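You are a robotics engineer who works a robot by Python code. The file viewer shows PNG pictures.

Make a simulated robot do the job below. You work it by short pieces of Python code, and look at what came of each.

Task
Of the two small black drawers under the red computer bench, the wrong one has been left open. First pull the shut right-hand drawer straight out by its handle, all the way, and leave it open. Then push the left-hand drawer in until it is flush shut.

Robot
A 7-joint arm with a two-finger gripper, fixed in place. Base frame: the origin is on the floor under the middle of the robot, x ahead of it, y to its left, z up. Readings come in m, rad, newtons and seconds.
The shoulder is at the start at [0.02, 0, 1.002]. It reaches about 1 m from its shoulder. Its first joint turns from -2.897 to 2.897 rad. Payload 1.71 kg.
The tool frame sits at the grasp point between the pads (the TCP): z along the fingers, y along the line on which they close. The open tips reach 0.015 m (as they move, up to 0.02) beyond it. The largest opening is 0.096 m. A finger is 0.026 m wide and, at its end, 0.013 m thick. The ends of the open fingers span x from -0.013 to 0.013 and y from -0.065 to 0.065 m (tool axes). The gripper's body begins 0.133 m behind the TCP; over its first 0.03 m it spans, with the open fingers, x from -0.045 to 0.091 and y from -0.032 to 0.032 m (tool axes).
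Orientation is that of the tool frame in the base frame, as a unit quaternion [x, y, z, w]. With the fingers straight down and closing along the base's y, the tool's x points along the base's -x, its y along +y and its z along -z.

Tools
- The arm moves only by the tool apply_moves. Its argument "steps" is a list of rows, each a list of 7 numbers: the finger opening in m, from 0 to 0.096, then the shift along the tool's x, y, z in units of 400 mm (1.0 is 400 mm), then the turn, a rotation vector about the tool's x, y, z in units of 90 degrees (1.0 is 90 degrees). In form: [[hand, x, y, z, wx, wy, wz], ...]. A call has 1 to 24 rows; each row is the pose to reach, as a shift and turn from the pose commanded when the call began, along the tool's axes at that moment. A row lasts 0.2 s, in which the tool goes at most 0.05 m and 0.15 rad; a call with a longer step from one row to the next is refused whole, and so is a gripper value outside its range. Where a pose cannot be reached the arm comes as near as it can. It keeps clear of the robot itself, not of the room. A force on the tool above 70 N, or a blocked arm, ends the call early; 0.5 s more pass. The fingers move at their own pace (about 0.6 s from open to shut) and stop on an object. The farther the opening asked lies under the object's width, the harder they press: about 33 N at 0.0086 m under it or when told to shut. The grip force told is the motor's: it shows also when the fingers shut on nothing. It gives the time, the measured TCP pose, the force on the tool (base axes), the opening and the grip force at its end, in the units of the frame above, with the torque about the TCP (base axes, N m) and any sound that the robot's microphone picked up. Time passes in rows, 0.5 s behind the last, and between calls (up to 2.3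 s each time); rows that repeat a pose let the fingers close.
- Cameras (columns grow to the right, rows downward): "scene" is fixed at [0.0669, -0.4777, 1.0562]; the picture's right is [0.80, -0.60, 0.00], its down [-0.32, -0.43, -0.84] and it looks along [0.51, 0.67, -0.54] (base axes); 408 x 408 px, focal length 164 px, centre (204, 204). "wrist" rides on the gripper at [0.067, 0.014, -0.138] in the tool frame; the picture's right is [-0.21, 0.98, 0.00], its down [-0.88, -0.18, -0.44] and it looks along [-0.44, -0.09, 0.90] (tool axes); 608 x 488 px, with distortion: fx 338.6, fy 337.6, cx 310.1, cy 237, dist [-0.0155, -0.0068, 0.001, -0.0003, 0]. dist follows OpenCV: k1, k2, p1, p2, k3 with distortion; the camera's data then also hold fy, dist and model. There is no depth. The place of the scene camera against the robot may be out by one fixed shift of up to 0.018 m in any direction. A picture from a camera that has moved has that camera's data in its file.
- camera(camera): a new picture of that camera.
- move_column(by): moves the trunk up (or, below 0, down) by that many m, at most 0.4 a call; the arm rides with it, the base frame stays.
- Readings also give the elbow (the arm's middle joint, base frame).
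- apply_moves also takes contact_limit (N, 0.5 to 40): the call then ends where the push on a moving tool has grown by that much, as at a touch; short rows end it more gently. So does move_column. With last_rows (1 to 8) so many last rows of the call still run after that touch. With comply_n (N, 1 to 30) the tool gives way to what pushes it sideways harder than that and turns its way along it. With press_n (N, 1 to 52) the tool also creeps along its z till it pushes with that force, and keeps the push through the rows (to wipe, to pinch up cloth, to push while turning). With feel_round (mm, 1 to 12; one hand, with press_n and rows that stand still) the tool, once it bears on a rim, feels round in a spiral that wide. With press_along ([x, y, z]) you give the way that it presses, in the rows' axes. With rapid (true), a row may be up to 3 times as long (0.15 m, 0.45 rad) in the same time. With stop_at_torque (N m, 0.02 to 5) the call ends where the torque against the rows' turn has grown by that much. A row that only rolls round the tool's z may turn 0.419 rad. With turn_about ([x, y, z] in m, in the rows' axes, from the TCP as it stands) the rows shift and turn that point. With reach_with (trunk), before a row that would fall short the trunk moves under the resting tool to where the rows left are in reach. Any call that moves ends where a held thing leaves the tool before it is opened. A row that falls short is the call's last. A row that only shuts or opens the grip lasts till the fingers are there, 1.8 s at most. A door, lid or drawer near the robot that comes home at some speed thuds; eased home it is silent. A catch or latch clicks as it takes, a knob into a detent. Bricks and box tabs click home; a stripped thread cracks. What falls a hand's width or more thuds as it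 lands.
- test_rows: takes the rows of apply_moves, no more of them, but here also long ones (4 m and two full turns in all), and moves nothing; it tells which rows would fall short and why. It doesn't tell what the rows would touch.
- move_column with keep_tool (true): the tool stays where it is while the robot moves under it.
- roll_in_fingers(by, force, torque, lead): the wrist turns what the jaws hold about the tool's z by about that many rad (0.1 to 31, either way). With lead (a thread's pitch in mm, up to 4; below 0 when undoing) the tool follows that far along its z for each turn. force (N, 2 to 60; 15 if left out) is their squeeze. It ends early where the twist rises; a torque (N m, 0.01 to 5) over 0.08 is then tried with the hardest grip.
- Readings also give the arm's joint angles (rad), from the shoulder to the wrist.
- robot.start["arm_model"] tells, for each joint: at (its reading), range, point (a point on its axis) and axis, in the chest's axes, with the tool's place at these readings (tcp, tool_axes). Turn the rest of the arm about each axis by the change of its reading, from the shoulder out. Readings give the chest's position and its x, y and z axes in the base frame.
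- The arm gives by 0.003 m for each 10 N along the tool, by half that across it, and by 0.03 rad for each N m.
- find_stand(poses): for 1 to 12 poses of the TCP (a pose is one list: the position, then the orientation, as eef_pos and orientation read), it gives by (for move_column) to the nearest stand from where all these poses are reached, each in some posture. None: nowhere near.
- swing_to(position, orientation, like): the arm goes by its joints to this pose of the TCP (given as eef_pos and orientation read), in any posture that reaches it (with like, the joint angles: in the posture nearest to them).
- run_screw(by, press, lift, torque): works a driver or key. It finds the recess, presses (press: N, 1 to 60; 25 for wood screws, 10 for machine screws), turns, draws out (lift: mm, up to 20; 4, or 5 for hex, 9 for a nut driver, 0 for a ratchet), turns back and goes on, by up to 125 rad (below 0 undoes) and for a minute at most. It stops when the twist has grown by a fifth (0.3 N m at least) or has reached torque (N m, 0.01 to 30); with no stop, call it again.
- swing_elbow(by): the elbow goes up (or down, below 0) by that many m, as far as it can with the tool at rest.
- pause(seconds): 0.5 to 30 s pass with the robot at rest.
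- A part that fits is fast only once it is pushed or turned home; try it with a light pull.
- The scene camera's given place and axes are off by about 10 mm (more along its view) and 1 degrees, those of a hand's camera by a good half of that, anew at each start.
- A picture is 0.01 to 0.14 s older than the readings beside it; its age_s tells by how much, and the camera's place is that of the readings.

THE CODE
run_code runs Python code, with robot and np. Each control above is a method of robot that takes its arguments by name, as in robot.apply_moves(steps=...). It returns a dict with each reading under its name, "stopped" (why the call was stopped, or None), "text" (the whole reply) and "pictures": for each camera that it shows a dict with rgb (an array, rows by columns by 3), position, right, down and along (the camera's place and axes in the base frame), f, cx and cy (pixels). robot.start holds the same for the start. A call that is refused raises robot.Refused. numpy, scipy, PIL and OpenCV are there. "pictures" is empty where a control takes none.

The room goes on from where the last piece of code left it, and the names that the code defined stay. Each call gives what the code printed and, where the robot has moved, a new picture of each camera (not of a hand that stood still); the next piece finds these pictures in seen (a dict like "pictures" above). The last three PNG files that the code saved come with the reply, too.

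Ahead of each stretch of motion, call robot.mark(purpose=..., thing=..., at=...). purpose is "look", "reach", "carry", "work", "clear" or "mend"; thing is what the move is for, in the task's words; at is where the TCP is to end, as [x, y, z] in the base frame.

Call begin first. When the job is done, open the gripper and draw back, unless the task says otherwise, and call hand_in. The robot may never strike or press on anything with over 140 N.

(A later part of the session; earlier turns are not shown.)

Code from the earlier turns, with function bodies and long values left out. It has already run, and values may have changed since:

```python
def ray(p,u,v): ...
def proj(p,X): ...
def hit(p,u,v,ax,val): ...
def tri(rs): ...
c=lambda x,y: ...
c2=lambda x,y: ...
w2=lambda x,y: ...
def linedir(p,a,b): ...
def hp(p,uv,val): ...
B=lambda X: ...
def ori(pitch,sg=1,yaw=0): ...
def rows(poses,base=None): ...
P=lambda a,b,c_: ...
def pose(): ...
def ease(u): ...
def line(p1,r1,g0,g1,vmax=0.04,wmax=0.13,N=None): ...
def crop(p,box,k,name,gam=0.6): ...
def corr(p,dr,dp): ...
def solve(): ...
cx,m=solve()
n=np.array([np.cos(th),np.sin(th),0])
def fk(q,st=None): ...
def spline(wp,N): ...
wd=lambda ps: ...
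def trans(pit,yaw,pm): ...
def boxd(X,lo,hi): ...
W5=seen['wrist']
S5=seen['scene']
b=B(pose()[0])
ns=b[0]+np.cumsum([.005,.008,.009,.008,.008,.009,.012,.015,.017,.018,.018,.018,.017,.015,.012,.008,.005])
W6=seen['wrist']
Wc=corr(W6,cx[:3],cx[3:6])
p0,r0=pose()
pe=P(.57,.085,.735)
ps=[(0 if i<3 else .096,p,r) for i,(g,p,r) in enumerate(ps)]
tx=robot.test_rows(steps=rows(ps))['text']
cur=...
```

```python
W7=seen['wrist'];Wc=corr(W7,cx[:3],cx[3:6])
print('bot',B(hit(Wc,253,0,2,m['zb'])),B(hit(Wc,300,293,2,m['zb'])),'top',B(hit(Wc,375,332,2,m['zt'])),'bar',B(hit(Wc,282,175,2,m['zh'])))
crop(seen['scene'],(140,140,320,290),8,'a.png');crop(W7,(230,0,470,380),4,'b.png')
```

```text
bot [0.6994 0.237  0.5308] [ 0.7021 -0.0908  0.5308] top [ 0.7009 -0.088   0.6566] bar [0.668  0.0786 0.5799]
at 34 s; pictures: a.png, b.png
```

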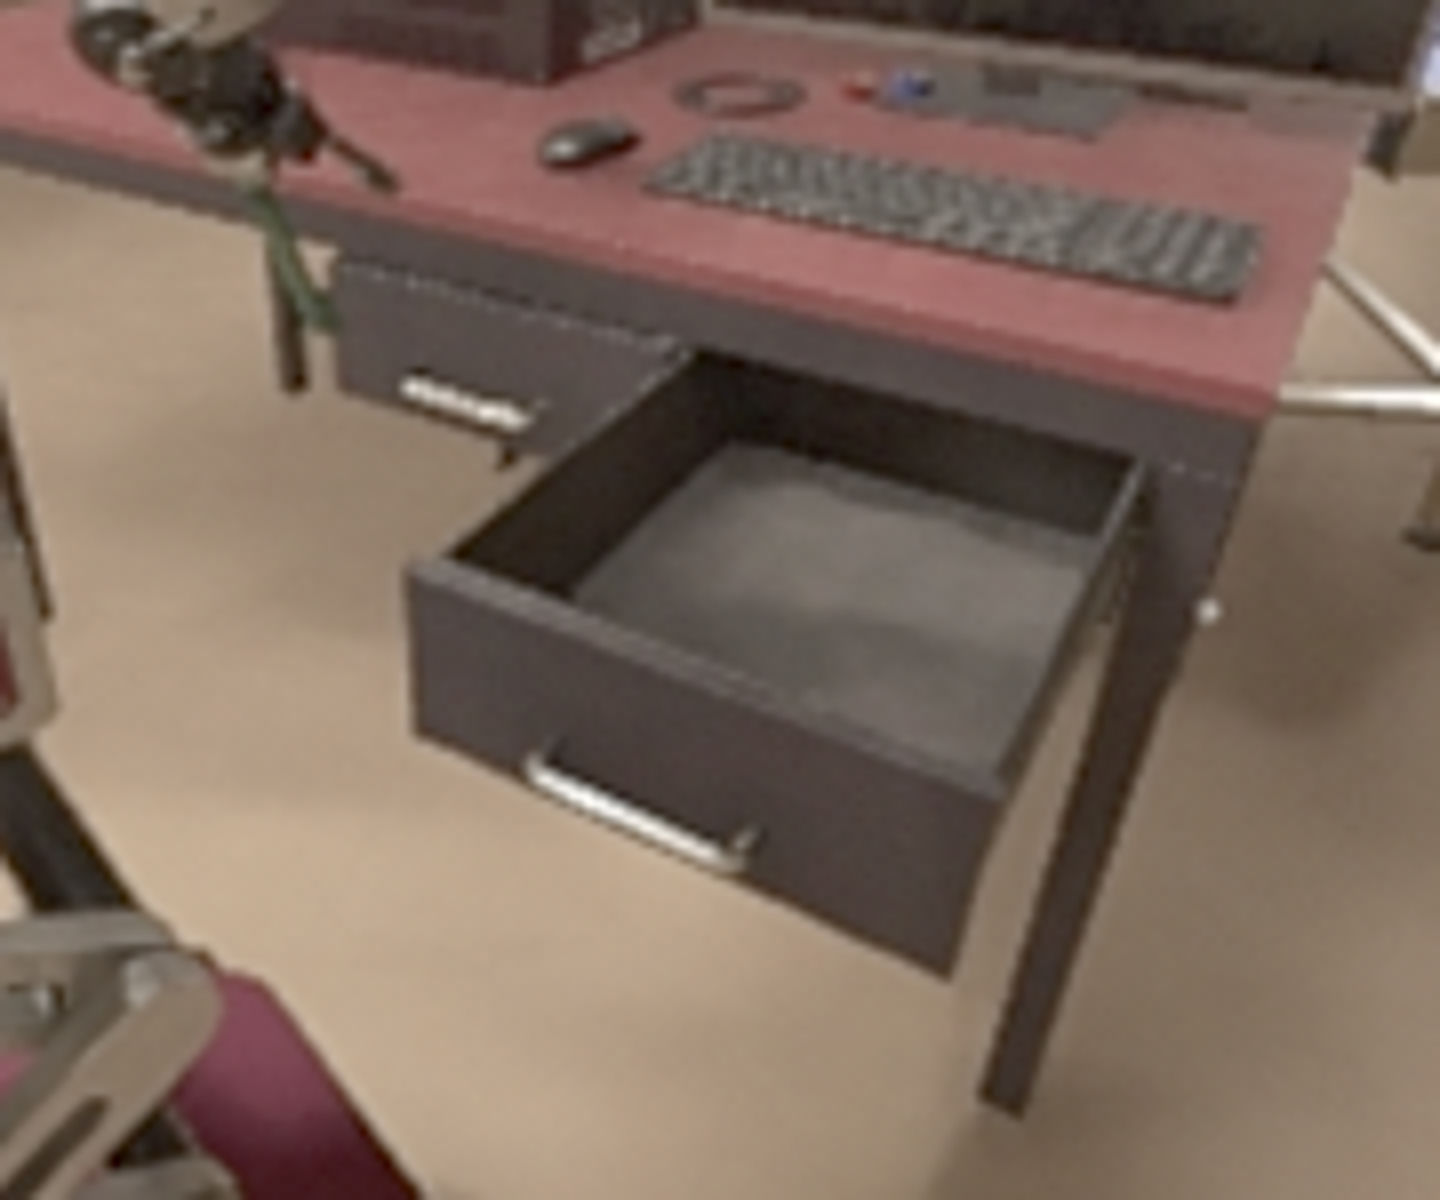

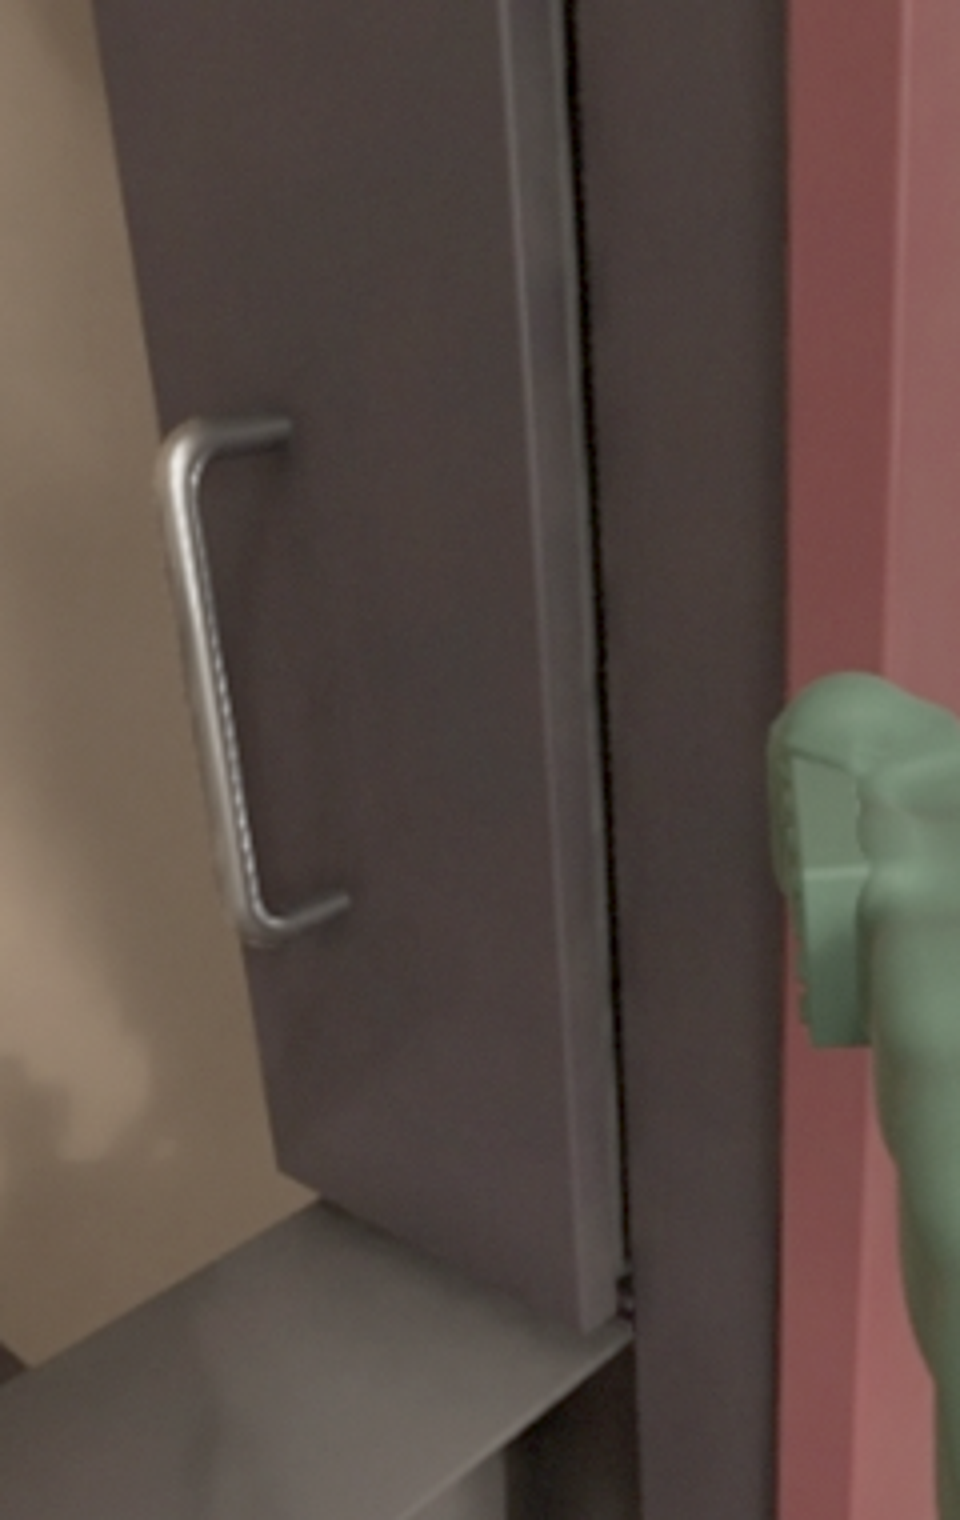

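Request:
hand_in()

```text
Handed in.
```

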